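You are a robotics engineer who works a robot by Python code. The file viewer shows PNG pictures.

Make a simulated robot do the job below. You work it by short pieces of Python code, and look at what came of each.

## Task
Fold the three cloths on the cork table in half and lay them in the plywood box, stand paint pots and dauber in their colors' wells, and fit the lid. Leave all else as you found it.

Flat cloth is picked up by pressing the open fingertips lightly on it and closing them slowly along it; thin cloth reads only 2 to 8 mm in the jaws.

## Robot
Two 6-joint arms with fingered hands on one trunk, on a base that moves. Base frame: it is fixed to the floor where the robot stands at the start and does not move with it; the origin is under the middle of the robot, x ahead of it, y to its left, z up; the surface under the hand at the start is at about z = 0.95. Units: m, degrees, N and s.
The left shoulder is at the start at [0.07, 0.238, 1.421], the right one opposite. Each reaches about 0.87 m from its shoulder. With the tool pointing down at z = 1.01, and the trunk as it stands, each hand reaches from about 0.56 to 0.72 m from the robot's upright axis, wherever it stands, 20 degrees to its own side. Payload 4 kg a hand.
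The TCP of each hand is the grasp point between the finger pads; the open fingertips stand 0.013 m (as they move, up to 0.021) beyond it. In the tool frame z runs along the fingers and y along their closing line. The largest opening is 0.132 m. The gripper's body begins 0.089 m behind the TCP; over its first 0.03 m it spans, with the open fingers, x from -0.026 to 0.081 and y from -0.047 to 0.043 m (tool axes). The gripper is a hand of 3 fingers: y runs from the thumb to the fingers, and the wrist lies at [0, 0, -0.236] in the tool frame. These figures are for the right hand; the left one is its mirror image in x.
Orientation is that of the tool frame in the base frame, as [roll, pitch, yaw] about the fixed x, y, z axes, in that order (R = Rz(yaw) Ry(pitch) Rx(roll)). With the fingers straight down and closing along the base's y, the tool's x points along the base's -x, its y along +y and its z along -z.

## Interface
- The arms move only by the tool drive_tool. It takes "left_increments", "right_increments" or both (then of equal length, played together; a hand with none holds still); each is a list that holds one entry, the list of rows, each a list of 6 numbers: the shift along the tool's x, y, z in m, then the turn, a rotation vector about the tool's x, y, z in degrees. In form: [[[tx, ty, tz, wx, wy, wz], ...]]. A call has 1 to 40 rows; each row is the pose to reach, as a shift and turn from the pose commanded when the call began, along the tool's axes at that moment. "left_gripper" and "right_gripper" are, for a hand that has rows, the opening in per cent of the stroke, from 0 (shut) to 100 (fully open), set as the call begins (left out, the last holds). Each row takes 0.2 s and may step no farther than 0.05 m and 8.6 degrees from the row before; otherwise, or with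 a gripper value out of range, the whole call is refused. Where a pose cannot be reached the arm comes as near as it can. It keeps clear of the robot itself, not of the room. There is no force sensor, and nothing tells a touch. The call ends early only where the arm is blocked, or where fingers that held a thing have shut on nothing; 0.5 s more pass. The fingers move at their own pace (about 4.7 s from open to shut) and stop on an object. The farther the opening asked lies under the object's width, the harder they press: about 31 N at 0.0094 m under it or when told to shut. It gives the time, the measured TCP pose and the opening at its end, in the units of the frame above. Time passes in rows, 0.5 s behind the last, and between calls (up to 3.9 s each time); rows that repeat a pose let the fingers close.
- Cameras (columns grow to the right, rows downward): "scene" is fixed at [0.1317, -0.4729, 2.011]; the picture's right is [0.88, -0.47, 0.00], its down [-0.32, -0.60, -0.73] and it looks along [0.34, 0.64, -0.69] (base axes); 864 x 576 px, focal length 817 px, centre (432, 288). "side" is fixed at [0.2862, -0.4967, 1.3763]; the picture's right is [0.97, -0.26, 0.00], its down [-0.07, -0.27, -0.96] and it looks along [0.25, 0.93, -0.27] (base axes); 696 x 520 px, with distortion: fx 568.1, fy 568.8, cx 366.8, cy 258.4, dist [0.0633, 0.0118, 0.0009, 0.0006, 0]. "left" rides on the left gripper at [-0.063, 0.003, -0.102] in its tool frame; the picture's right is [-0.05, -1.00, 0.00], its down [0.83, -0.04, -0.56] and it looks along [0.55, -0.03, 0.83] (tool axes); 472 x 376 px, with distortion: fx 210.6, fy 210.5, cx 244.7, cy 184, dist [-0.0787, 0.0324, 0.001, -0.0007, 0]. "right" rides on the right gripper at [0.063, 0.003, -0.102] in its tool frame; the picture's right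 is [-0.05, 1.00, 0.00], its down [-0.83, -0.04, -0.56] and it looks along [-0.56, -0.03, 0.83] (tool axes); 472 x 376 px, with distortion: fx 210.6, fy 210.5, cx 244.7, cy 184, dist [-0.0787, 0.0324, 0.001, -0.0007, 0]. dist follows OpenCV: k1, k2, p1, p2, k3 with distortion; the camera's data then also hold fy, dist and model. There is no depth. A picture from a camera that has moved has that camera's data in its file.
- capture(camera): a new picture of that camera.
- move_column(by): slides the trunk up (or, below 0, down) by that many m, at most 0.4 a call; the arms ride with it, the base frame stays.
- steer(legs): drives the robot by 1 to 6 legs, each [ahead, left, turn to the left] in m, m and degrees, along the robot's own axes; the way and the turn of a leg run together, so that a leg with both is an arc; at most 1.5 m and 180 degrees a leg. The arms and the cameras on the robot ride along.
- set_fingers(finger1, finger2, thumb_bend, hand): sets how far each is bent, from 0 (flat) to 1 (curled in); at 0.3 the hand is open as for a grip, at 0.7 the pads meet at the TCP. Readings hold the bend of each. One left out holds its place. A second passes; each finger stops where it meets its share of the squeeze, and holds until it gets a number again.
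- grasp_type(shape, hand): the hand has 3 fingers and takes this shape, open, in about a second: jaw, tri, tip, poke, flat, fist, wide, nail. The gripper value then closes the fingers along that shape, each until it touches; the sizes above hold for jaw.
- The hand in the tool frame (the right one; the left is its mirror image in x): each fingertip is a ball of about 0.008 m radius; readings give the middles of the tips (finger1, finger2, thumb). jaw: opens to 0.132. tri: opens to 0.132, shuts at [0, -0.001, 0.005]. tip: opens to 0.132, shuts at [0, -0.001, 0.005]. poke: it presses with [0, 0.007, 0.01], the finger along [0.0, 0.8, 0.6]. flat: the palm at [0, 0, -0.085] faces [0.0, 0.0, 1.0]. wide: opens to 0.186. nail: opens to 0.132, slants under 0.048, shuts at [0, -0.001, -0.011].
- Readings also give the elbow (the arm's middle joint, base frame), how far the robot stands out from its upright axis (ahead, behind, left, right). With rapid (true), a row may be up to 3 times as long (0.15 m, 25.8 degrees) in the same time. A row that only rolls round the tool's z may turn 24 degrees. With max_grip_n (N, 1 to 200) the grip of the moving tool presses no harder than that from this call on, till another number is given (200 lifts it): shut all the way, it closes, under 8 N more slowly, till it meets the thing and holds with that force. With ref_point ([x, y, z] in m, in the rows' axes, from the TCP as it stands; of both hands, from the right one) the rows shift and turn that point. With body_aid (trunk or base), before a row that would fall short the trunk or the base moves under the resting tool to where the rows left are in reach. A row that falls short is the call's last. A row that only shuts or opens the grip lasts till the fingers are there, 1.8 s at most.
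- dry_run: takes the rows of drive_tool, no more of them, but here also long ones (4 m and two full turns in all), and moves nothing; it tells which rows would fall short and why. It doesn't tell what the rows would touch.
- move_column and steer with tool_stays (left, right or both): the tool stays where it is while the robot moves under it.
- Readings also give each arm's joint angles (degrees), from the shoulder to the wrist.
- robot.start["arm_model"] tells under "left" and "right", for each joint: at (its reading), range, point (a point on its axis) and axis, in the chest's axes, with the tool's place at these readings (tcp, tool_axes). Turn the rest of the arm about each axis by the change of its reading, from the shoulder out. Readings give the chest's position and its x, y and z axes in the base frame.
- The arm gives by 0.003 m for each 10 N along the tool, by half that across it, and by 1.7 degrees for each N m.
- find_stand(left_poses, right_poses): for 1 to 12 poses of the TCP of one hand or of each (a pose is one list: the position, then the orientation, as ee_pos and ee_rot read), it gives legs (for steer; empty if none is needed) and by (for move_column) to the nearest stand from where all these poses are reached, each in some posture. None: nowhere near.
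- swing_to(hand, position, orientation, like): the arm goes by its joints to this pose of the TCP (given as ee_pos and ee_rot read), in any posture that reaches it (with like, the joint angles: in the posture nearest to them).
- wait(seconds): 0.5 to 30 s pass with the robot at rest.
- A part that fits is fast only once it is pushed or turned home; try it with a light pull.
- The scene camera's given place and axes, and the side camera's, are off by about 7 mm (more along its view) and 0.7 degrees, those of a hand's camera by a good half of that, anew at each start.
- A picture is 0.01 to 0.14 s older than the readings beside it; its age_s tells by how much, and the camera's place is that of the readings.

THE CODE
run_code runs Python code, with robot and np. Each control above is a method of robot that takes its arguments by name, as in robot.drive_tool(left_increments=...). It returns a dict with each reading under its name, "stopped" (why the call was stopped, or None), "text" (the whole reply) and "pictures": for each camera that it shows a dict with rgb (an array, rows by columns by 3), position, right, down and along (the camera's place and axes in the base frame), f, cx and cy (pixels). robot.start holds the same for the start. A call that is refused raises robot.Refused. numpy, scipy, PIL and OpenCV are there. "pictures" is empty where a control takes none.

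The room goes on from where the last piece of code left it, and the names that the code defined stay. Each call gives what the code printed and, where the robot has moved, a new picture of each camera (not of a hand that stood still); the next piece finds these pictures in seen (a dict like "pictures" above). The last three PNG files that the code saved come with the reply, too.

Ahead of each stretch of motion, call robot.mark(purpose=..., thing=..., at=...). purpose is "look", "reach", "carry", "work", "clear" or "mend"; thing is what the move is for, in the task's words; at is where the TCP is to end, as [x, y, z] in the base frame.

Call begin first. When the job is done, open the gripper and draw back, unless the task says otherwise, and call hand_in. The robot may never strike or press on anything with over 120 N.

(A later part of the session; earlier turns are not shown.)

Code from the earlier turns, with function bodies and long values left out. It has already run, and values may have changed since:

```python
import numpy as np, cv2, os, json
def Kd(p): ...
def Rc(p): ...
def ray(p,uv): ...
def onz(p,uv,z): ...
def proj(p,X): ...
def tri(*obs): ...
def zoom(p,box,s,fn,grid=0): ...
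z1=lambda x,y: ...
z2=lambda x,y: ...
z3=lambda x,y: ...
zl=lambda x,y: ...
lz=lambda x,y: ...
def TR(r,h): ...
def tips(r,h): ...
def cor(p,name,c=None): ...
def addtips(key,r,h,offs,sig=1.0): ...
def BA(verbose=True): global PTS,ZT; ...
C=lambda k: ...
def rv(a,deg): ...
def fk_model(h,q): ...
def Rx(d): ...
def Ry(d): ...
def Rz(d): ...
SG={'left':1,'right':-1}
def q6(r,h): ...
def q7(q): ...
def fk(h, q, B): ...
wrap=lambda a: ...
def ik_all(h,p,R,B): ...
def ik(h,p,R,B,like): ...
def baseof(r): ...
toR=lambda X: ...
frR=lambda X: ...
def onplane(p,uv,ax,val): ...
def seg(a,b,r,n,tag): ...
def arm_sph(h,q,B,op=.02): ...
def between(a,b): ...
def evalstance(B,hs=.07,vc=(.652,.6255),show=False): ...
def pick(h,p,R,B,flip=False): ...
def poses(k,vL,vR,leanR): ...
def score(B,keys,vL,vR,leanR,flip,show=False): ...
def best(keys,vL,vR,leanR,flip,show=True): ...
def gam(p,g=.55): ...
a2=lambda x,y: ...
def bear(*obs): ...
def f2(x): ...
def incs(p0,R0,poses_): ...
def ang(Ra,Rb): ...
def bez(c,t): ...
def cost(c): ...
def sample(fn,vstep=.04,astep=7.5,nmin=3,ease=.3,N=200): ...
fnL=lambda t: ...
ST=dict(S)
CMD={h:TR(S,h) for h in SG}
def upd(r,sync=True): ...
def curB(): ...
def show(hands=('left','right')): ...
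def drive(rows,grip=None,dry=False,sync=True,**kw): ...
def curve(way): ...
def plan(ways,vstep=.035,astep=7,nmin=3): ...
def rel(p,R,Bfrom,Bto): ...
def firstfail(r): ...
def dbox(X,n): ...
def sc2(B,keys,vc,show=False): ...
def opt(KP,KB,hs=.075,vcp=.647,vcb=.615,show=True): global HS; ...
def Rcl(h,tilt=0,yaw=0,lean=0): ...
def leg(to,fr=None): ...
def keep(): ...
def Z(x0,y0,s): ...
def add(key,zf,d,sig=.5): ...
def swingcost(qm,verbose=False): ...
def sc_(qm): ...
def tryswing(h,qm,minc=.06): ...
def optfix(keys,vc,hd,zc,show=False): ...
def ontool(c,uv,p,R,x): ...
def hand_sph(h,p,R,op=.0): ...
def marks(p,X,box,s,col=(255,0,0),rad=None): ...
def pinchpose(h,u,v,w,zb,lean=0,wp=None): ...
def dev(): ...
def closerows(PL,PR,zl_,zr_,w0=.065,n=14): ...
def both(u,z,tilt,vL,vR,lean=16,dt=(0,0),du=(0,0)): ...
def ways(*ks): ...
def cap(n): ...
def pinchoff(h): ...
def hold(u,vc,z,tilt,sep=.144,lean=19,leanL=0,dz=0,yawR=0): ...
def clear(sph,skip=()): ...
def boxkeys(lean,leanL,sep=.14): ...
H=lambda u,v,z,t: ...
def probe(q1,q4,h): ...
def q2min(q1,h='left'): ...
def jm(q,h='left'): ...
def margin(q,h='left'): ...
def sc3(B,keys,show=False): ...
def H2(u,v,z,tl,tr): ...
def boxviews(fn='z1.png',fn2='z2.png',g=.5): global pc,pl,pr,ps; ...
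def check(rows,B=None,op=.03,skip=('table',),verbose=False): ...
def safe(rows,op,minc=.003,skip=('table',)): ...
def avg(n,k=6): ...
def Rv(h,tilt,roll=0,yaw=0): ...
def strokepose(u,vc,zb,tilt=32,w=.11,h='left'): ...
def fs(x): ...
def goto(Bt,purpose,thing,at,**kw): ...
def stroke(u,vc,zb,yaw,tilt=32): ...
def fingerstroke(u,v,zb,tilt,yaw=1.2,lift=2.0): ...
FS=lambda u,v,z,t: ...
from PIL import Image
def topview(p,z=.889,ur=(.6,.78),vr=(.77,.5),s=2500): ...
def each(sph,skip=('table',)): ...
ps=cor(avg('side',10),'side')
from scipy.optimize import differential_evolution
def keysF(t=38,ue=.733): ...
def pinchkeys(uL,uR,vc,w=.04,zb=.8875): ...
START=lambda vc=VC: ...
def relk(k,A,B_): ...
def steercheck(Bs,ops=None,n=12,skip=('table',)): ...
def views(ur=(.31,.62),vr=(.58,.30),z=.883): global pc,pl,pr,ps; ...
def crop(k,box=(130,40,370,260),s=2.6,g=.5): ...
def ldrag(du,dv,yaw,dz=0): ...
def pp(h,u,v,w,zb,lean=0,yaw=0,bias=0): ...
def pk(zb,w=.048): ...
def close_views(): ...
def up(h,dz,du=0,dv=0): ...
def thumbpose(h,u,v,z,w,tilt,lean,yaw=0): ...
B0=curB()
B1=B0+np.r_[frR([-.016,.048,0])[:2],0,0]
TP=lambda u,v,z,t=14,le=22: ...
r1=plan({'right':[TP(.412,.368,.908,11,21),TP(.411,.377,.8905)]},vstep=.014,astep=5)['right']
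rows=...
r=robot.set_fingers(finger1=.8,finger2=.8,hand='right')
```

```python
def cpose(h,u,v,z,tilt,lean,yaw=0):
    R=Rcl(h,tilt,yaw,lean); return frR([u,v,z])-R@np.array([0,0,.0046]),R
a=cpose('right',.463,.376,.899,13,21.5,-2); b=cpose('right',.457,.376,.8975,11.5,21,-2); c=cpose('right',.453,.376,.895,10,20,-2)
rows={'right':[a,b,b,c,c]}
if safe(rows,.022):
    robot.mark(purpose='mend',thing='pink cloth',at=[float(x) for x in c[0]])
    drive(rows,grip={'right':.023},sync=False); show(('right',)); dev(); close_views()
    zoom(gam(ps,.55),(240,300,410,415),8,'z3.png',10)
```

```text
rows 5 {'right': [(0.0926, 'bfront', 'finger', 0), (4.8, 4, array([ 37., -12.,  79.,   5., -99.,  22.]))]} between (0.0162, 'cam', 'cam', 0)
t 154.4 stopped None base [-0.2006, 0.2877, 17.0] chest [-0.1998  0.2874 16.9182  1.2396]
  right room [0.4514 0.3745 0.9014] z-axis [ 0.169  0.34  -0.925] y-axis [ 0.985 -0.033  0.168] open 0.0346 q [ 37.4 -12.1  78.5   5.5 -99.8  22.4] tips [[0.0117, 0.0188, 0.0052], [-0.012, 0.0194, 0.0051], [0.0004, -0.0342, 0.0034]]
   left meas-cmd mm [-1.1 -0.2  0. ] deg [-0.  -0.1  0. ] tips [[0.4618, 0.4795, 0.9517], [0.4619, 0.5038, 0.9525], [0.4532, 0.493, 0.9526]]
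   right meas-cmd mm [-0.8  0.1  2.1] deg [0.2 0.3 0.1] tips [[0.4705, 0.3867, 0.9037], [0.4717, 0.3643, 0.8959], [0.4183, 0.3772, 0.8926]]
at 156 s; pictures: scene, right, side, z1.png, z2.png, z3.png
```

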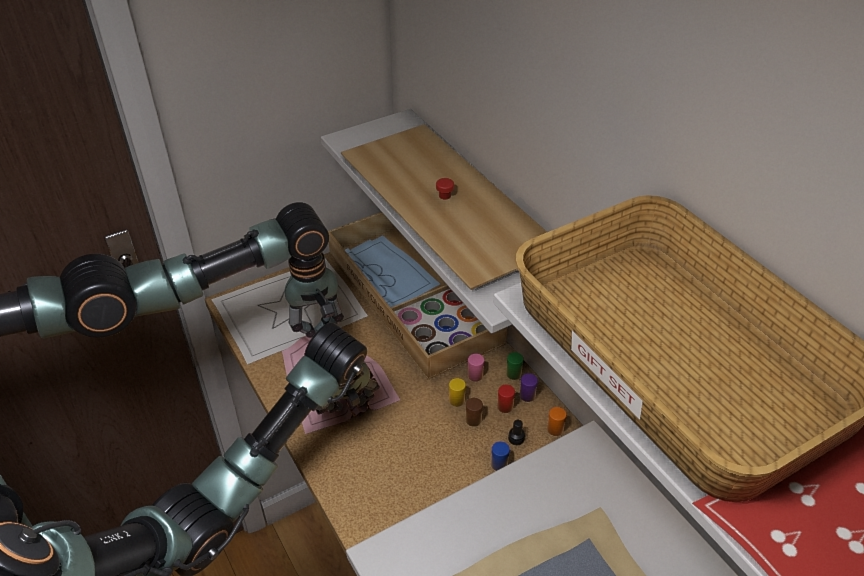

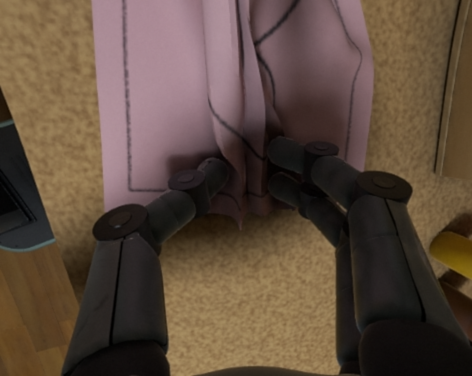

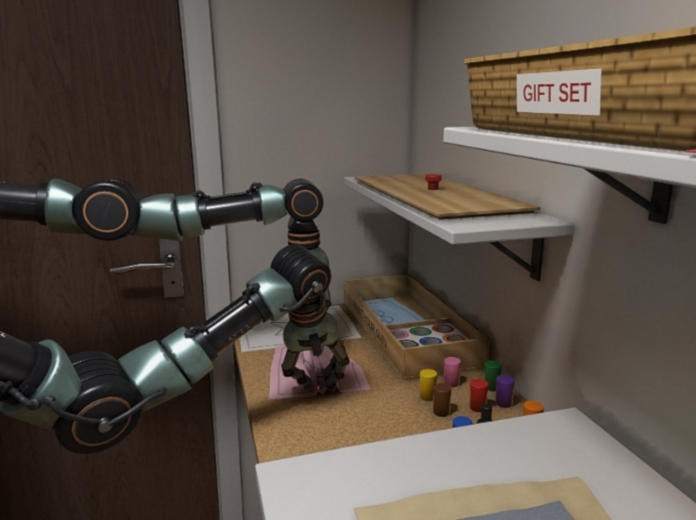

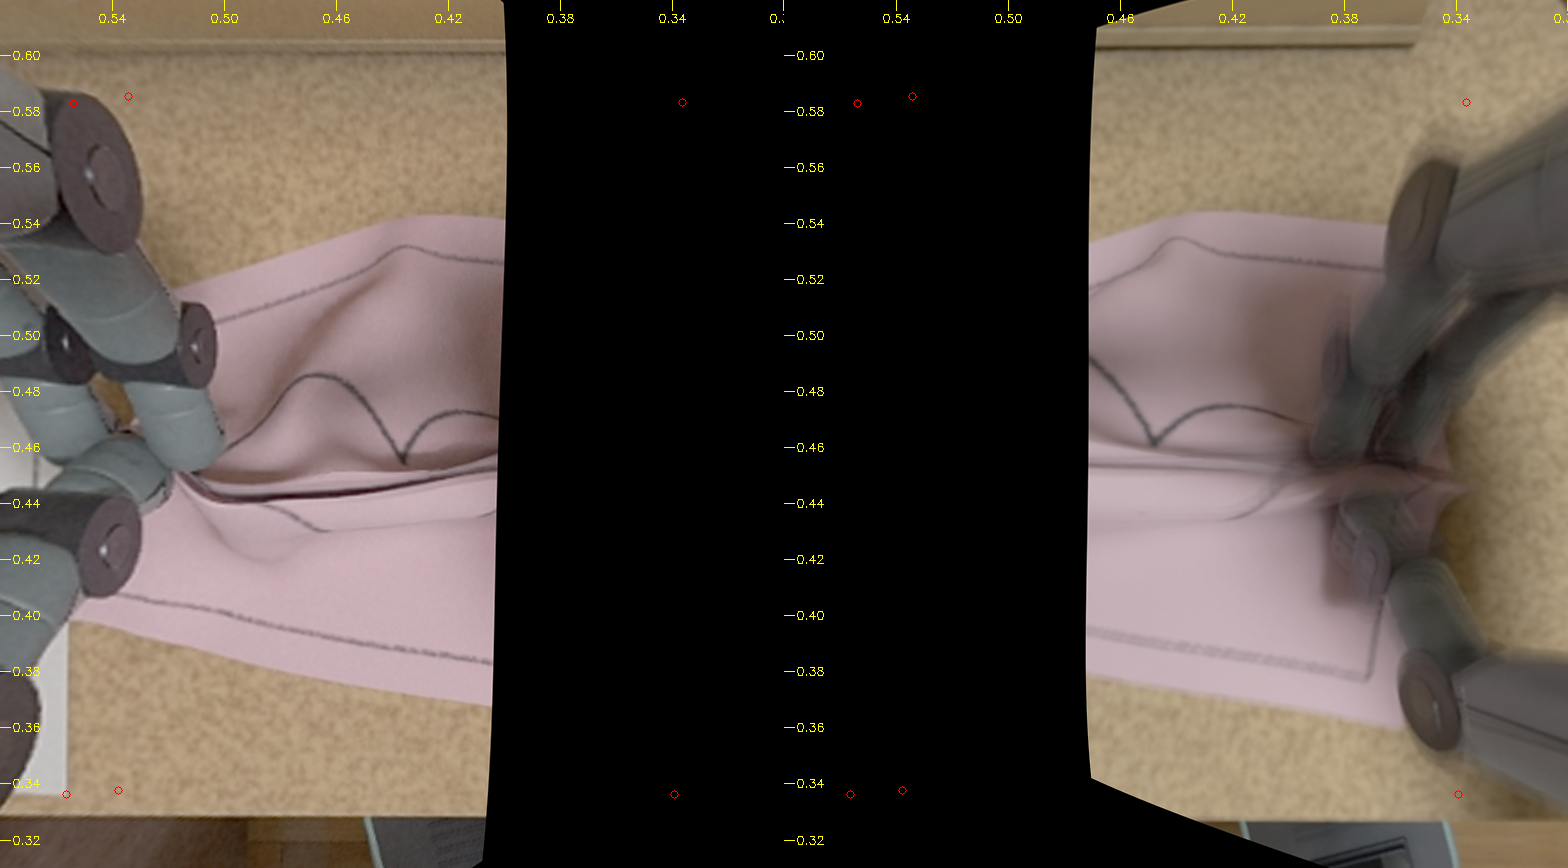

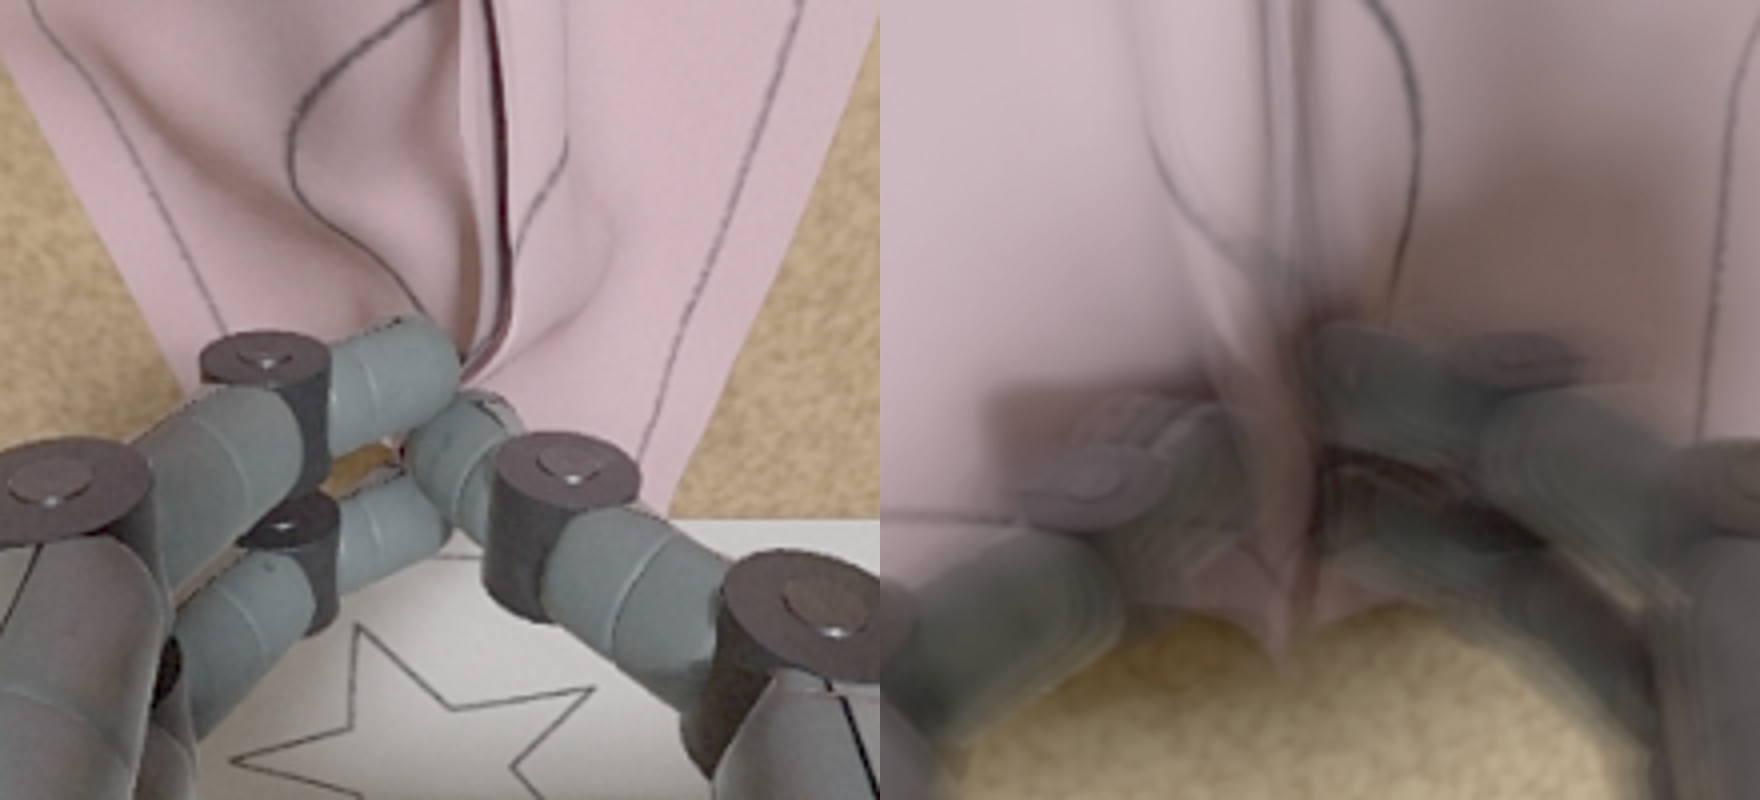

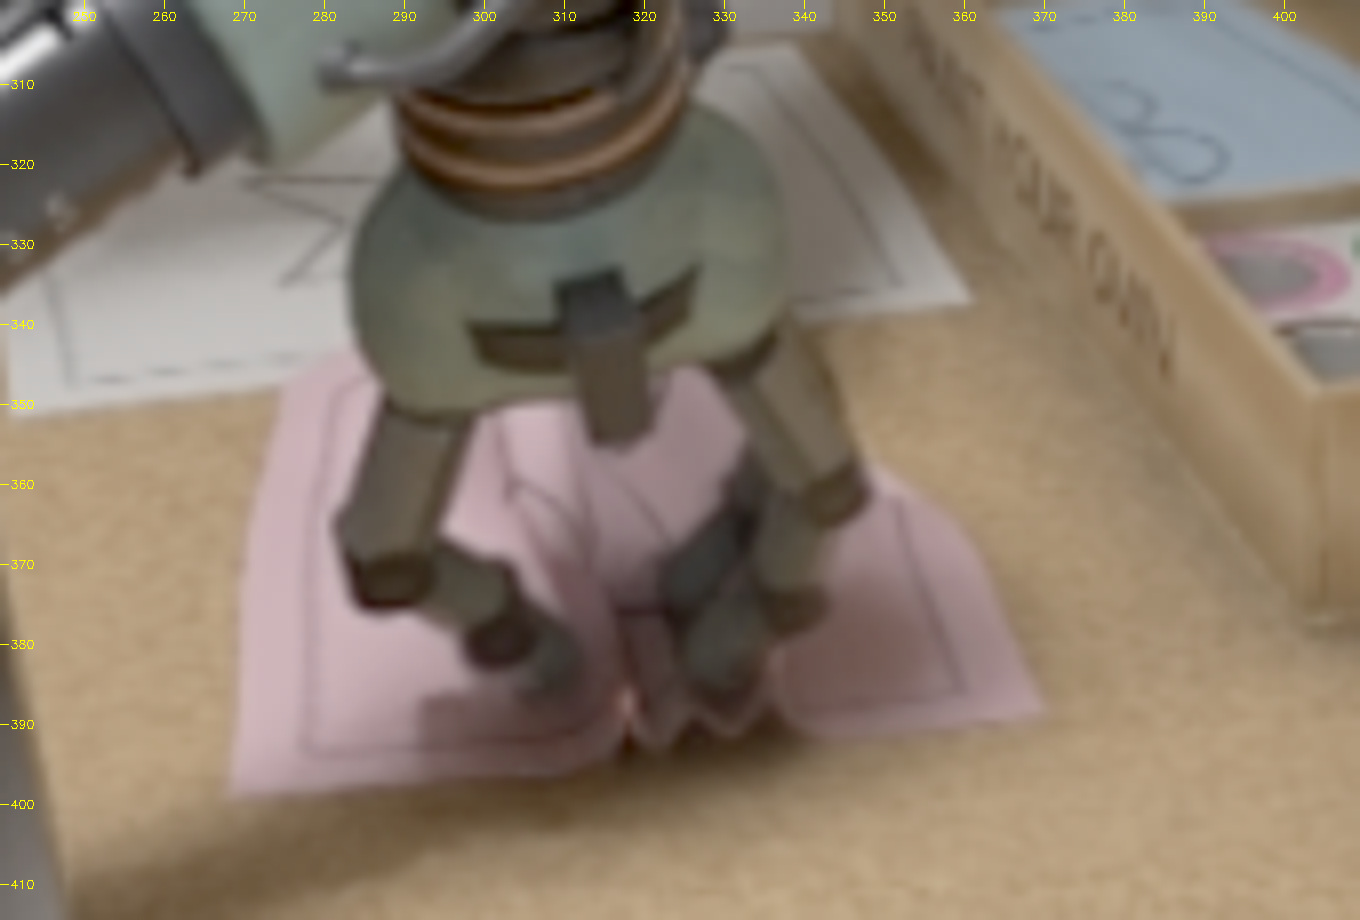

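```python
close_views(); zoom(gam(ps,.55),(240,300,410,415),8,'z3.png',10)
r=robot.dry_run(right_increments=[[[0,0,0,0,0,0]]]); print(r['text'])
```

```text
every row is in reach
right fingertips at the last pose, as now bent (base frame): [[0.455, 0.406, 0.902], [0.457, 0.384, 0.894], [0.417, 0.394, 0.892]]
at 163 s; pictures: scene, side, z1.png, z2.png, z3.png
```

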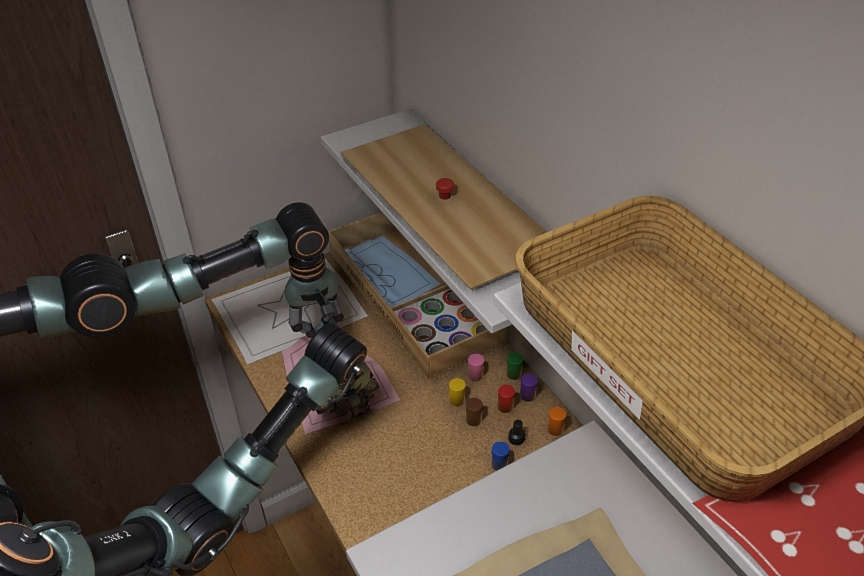

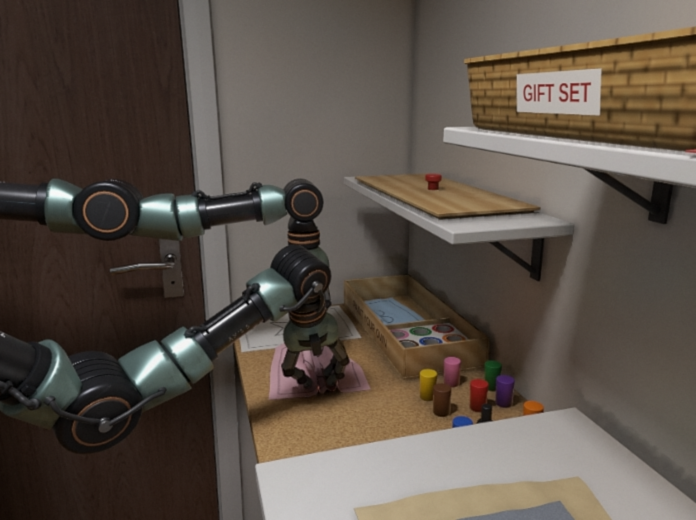

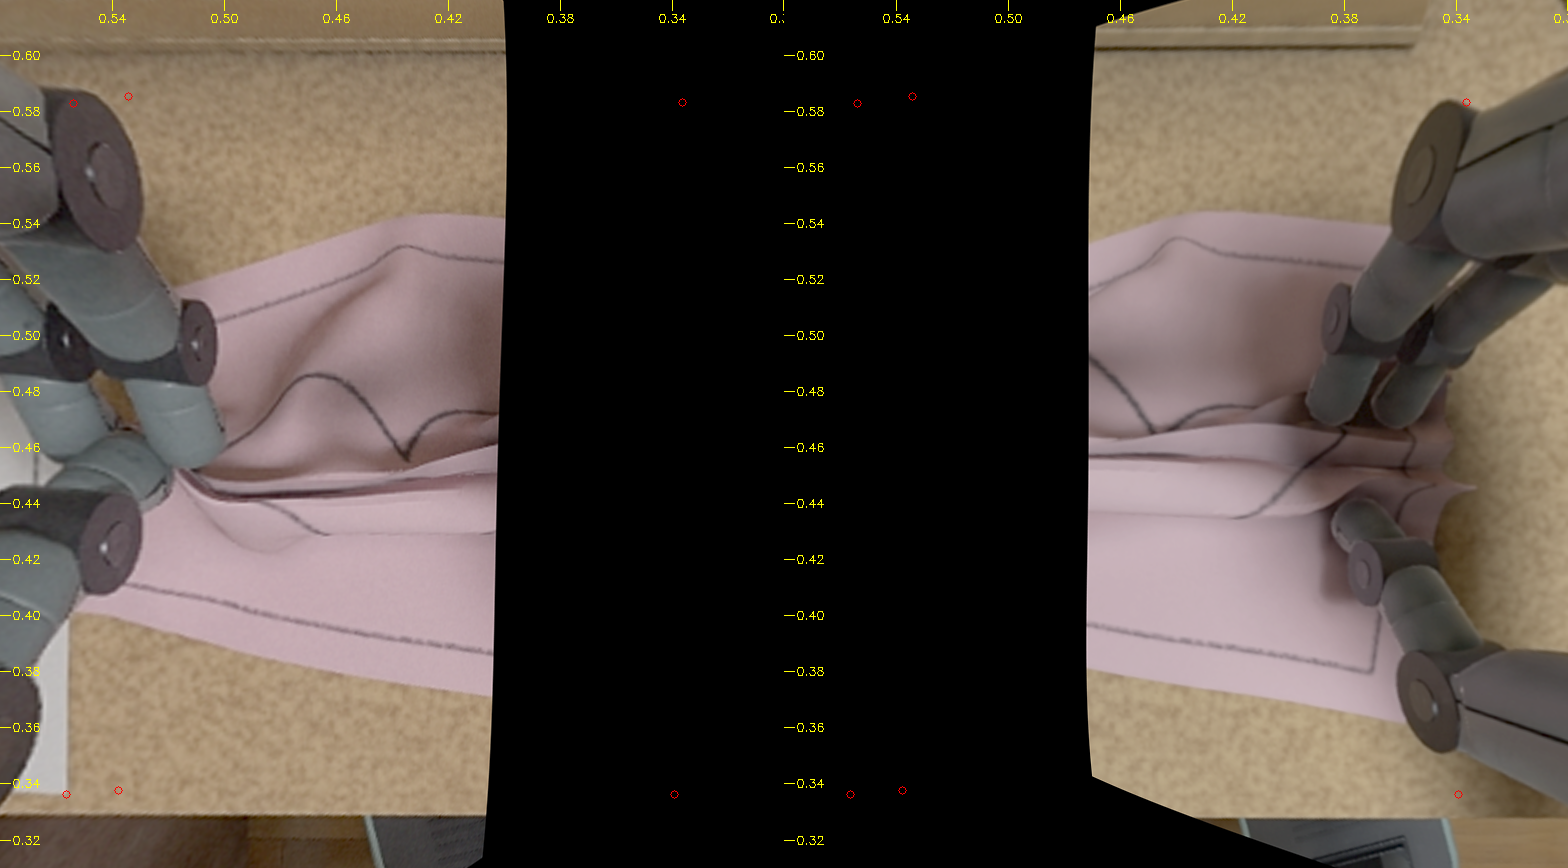

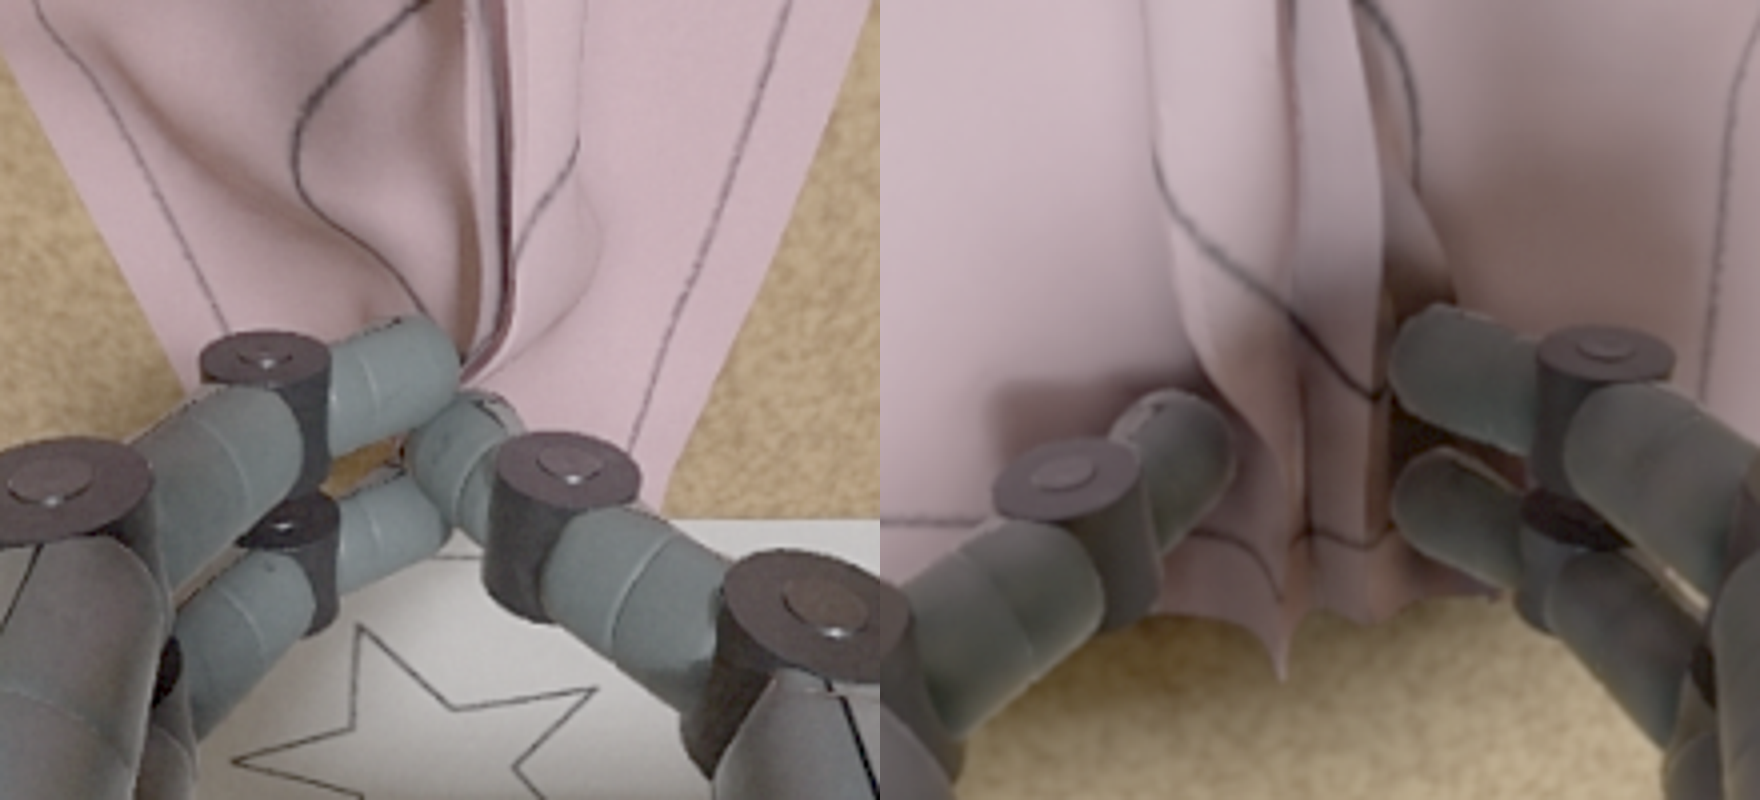

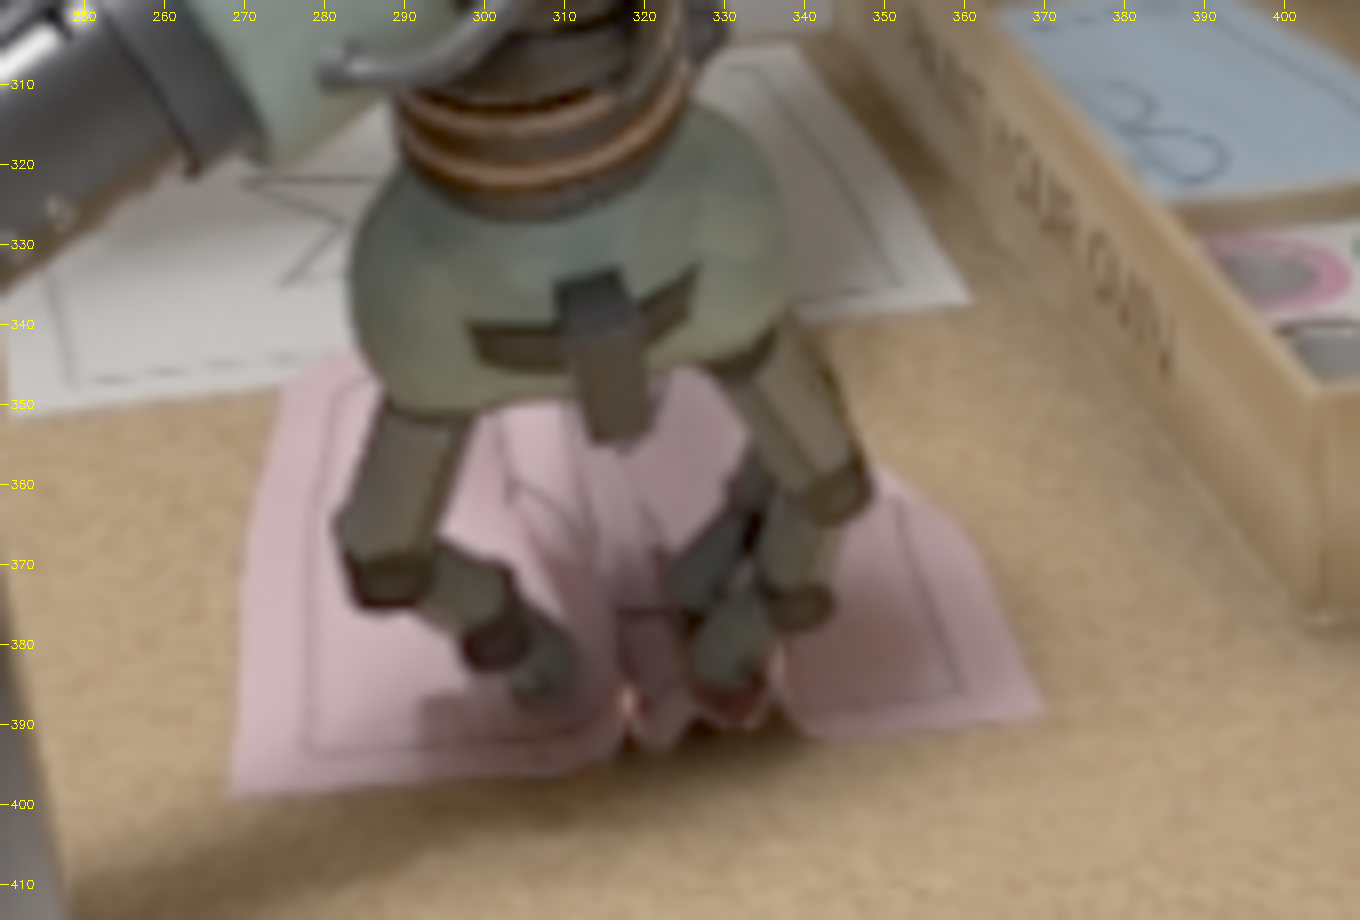

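```python
c1=cpose('right',.4535,.377,.8945,10,20,-2); c2=cpose('right',.454,.377,.8935,10.5,20,-2)
rows={'right':[c1,c1,c2,c2,c2,c2,c2,c2]}
robot.mark(purpose='reach',thing='pink cloth',at=[float(x) for x in c2[0]])
drive(rows,grip={'right':0},sync=False); show(('right',)); dev(); print(ST['right_bend'])
```

```text
t 164.5 stopped None base [-0.2004, 0.2877, 17.0] chest [-0.1991  0.2874 16.9127  1.2397]
  right room [0.453  0.3756 0.8992] z-axis [ 0.182  0.334 -0.925] y-axis [ 0.983 -0.032  0.181] open 0.0 q [ 37.1 -12.5  78.6   4.5 -99.   22. ] tips [[0.0123, 0.0041, 0.0061], [-0.012, 0.0058, 0.0067], [-0.0002, -0.006, 0.0054]]
   left meas-cmd mm [-0.5 -0.3 -0.2] deg [-0.  -0.1  0. ] tips [[0.4624, 0.4793, 0.9515], [0.4625, 0.5037, 0.9523], [0.4538, 0.4929, 0.9524]]
   right meas-cmd mm [-0.1  0.1  1.4] deg [-0.2  0.   0.1] tips [[0.4578, 0.3891, 0.8984], [0.4603, 0.3663, 0.89], [0.4481, 0.3774, 0.893]]
[0.71, 0.7, 0.7]
at 165 s; pictures: scene, right, side
```

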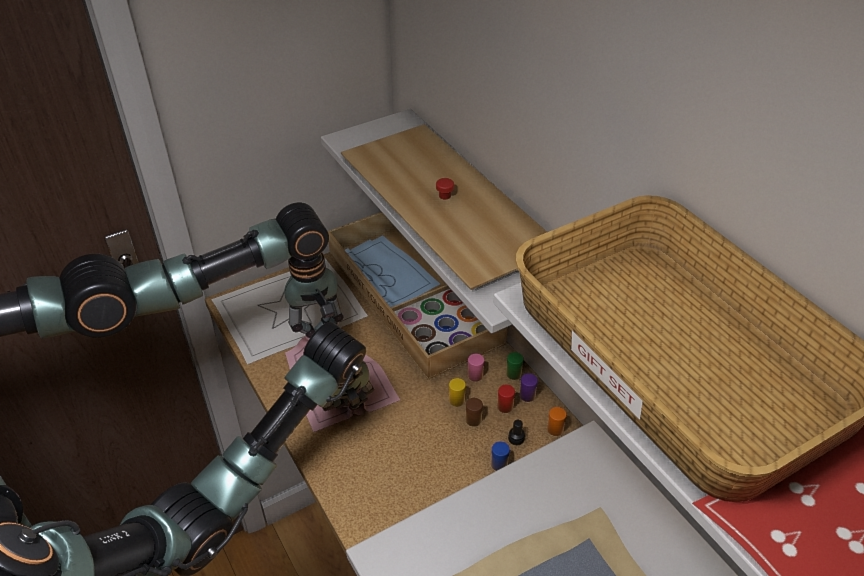

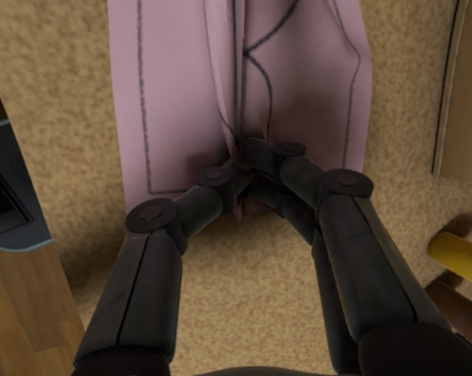

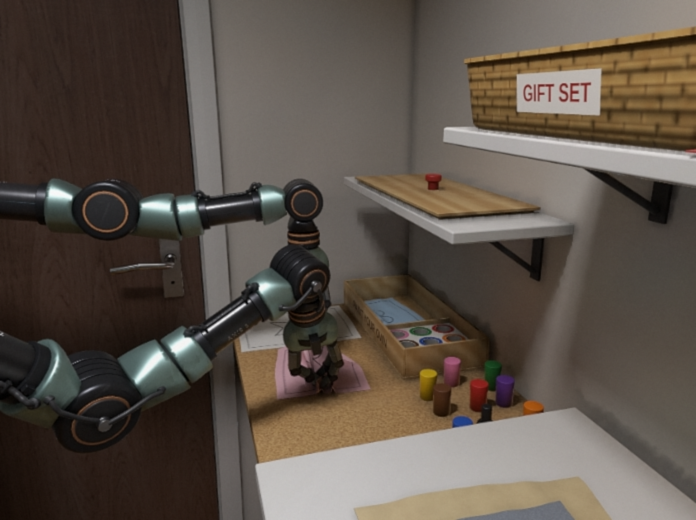

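```python
OFF={h:pinchoff(h) for h in SG}; print(OFF)
P={h:toR(TR(ST,h)[0]+TR(ST,h)[1]@OFF[h]) for h in SG}; print(P,np.linalg.norm(P['left']-P['right']))
SEP,LE,LL,VC=.126,27,3,.630
KF=lambda:[H(.675,VC,.988,40),H(.692,VC,.96,41),H(.707,VC,.934,40),H(.724,VC,.912,39),H(.735,VC,.914,41),H(.715,VC,.97,47)]
K=KF()
r=differential_evolution(lambda x:-sc3(np.r_[x,1.2397],K),[(-.12,.03),(.33,.47),(5,32)],seed=1,maxiter=30,popsize=10,tol=1e-3)
BF=np.r_[r.x,1.2397]; print(BF,-r.fun); sc3(BF,K,True)
k=relk(K[0],BF,curB()); print([toR(k[h][0]+k[h][1]@OFF[h]).round(3) for h in SG], between(*[hand_sph(h,*k[h],0) for h in SG]))
```

```text
{'left': array([0.    , 0.0005, 0.0049]), 'right': array([ 0.    , -0.0005,  0.0059])}
{'left': array([0.4581, 0.4922, 0.9522]), 'right': array([0.4536, 0.3775, 0.8936])} 0.12882270488702854
[-0.0683  0.4343 16.5849  1.2397] 3.736635369955639
   [0.671 0.693 0.991] left [ 49. -17.  67. -11. -76.  -5.] 3.7 (0.0158, 'handle', 'elbow') (0.0158, 'handle', 'elbow')
   [0.672 0.564 0.992] right [ 39. -16.  81.   1. -76.  10.] 3.7 (0.0182, 'shelf', 'wrist') 
   [0.688 0.693 0.963] left [ 49. -17.  59. -11. -69.  -4.] 6.9 (0.0125, 'handle', 'elbow') (0.0125, 'handle', 'elbow')
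   [0.689 0.564 0.964] right [ 39. -15.  75.   3. -69.   9.] 9.0 (0.0206, 'bfront', 'finger') 
   [0.703 0.693 0.937] left [ 53. -16.  49. -10. -62.  -2.] 11.8 (0.0164, 'handle', 'elbow') (0.0164, 'handle', 'elbow')
   [0.704 0.564 0.938] right [ 41. -13.  67.   5. -64.   9.] 16.1 (0.0213, 'bfront', 'finger') 
   [0.72  0.693 0.915] left [ 60. -15.  32. -10. -54.   0.] 6.8 (0.0251, 'bfront', 'palm') (0.0338, 'frame', 'elbow')
   [0.721 0.564 0.916] right [ 45. -11.  58.   7. -59.   8.] 20.0 (0.0128, 'bdiv', 'finger') 
   [0.731 0.693 0.917] left [ 63. -15.  25. -10. -49.   1.] 3.7 (0.0191, 'bback', 'tip') (0.0296, 'frame', 'elbow')
   [0.732 0.564 0.918] right [ 46. -11.  56.   8. -56.   7.] 18.8 (0.0126, 'bdiv', 'finger') 
   [0.711 0.693 0.973] left [ 50. -16.  57. -10. -61.  -4.] 8.1 (0.0123, 'handle', 'elbow') (0.0123, 'handle', 'elbow')
   [0.712 0.564 0.974] right [ 40. -14.  72.   3. -62.   6.] 11.7 (0.0341, 'shelf', 'wrist') 
[array([0.537, 0.556, 0.988]), array([0.537, 0.43 , 0.988])] (0.0141, 'cam', 'cam')
at 165 s; pictures: none, as the robot has not moved
```

```python
def pose2(PLx,PRx,tl,tr,le,ll=0,yl=0,yr=0):
    o={}
    for h,X,R in(('left',PLx,Rcl('left',tl,yl,ll)),('right',PRx,Rcl('right',tr,yr,le))): o[h]=(frR(X)-R@OFF[h],R)
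    return o
kS=relk(H(.675,VC,.993,40),BF,curB())
w1=pose2([.462,.5015,.968],[.459,.3835,.924],5,12,22,0,-3.5,-1.5)
w2=pose2([.482,.524,.993],[.481,.400,.975],17,20,25.5,1.5,-1.5,-.5)
rows=plan(ways(w1,w2,kS),vstep=.018,astep=5)
print([round(float(np.linalg.norm(a[0]+a[1]@OFF['left']-b[0]-b[1]@OFF['right'])),3) for a,b in zip(rows['left'],rows['right'])])
if safe(rows,0):
    robot.mark(purpose='work',thing='pink cloth',at=[float(x) for x in kS['left'][0]])
    drive(rows); show(); keep()
    ps=cor(avg('side',6),'side'); pc=cor(avg('scene',6),'scene')
    zoom(gam(ps,.55),(260,250,430,400),7,'z3.png',10); zoom(gam(pc,.55),(260,230,430,400),6,'z2.png',10)
```

```text
[0.13, 0.129, 0.128, 0.127, 0.127, 0.127, 0.127, 0.127, 0.127, 0.127, 0.127, 0.126, 0.126]
  rows 13 {'left': [(0.0715, 'bfront', 'tip', 12), (1.2, 9, array([ 52., -18.,  65., -12., -85.,  -5.]))], 'right': [(0.0669, 'bfront', 'tip', 12), (1.3, 12, array([ 40., -17.,  81.,   1., -76.,  10.]))]} between (0.0088, 'cam', 'cam', 4)
t 168.4 stopped None base [-0.2004, 0.2877, 17.0] chest [-0.1988  0.2877 16.9127  1.2397]
  left room [0.5311 0.5559 0.9971] z-axis [ 0.642  0.055 -0.764] y-axis [0.765 0.006 0.644] open 0.0 q [ 48.8 -17.5  67.9 -11.4 -77.1  -5.5] tips [[-0.0125, 0.0058, 0.0057], [0.0118, 0.004, 0.0049], [0.0003, -0.0038, 0.0046]]
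  right room [0.5346 0.4276 0.9967] z-axis [ 0.57   0.457 -0.683] y-axis [0.766 0.005 0.643] open 0.0 q [ 39.7 -16.5  80.9   1.  -76.4   9.7] tips [[0.0123, 0.0034, 0.0064], [-0.012, 0.0058, 0.0067], [-0.0002, -0.006, 0.0054]]
kept 28 ['scene', 'right', 'left', 'side']
at 169 s; pictures: scene, right, left, side, z3.png, z2.png
```

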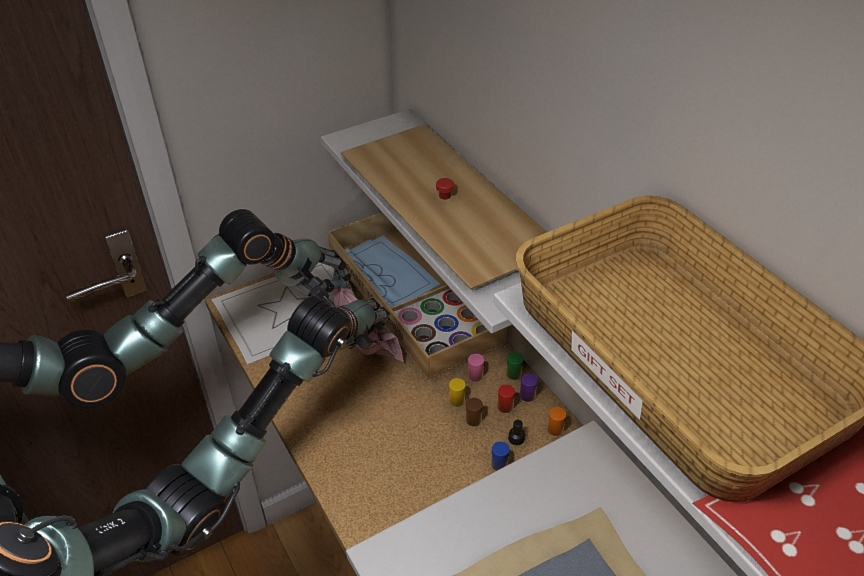

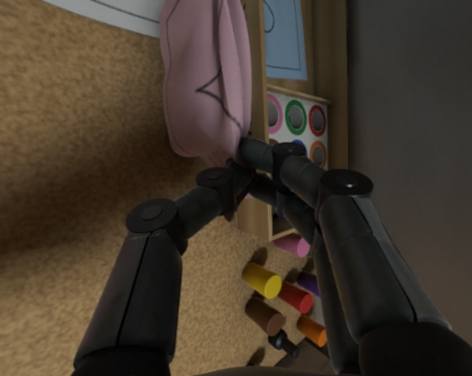

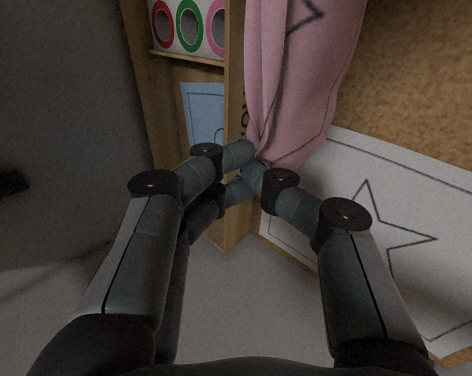

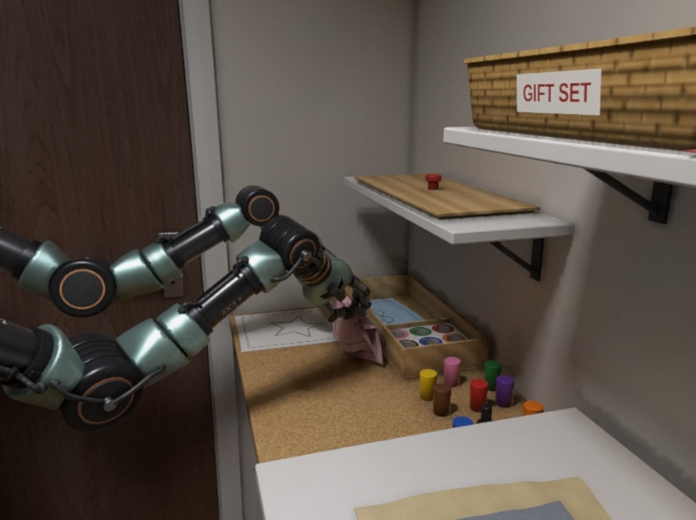

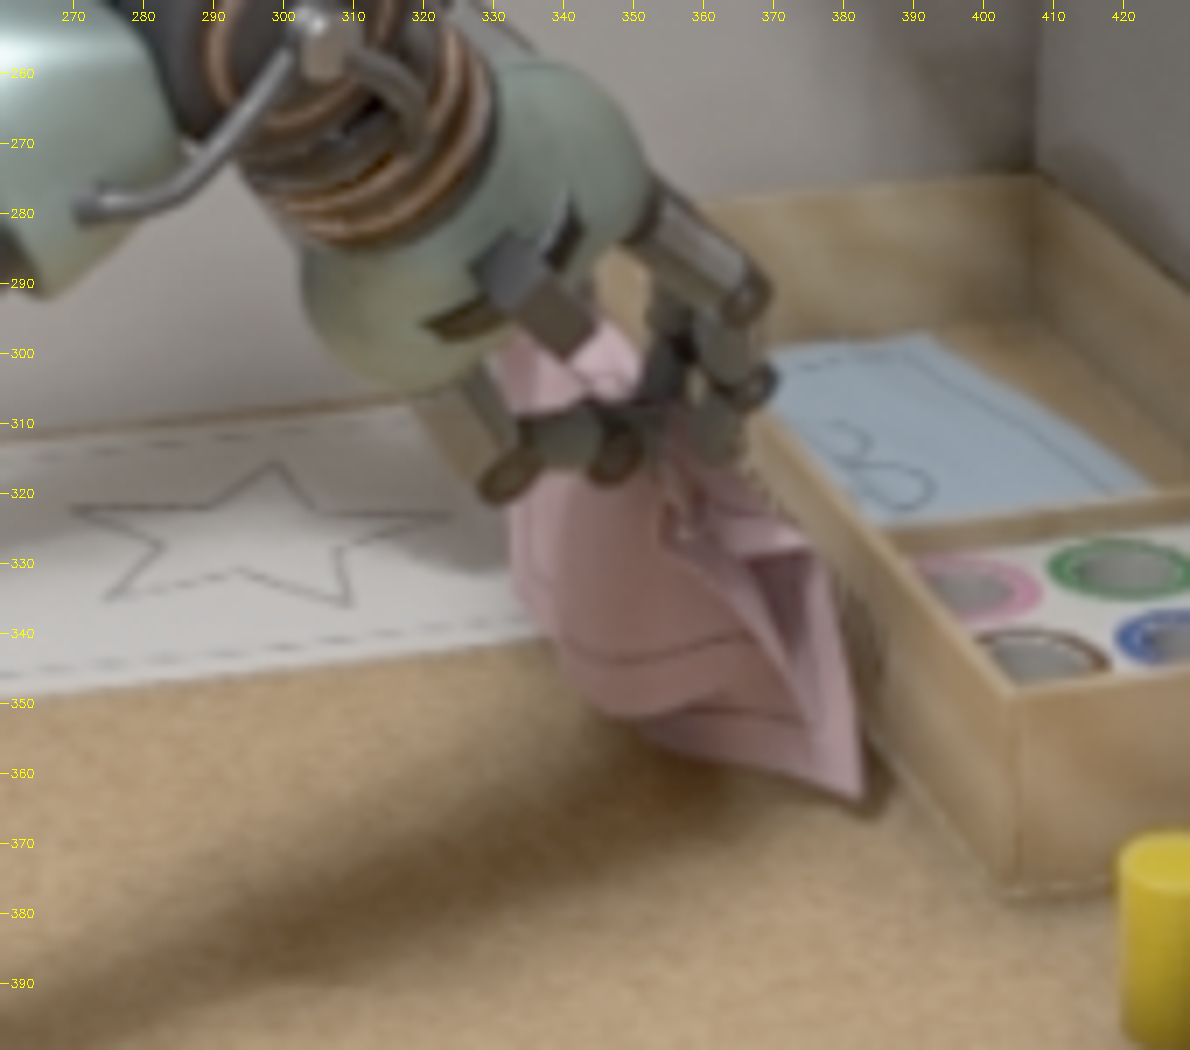

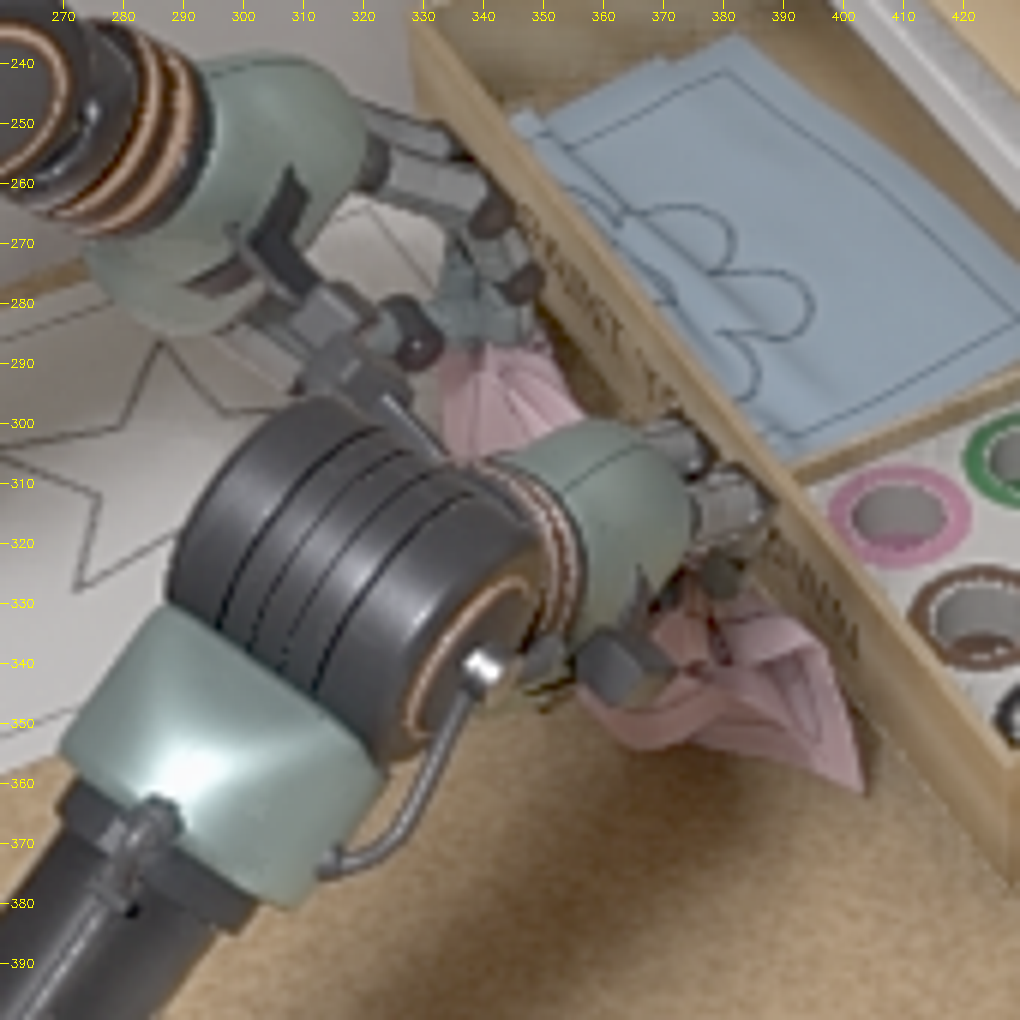

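```python
for n,a,b in(('far corner',(382.3,363),(403.3,361.5)),('near corner?',(375,353),(396,353)),('flap top',(376,327),(395,336)),('belly',(347,351),(366,354))):
    X,e=tri((ps,a),(pc,b)); print(n,toR(X).round(3),e)
pl=cor(avg('left',6),'left'); pr=cor(avg('right',6),'right')
Image.fromarray(np.hstack([np.array(Image.fromarray(gam(p,.5)['rgb'][0:260,130:390]).resize((910,910),Image.BICUBIC)) for p in(pl,pr)])).save('z2.png')
zoom(gam(ps,.5),(325,295,395,375),13,'z3.png',10); zoom(gam(pc,.5),(345,310,415,375),13,'z1.png',10)
```

```text
far corner [0.58  0.405 0.895] [array([-0.,  0.]), array([ 0., -0.])]
near corner? [0.571 0.416 0.912] [array([ 0.6, -0.2]), array([-0.6,  0.3])]
flap top [0.568 0.407 0.968] [array([-0.3,  0.1]), array([ 0.3, -0.1])]
belly [0.524 0.443 0.91 ] [array([ 0.5, -0.1]), array([-0.5,  0.2])]
at 174 s; pictures: z2.png, z3.png, z1.png
```

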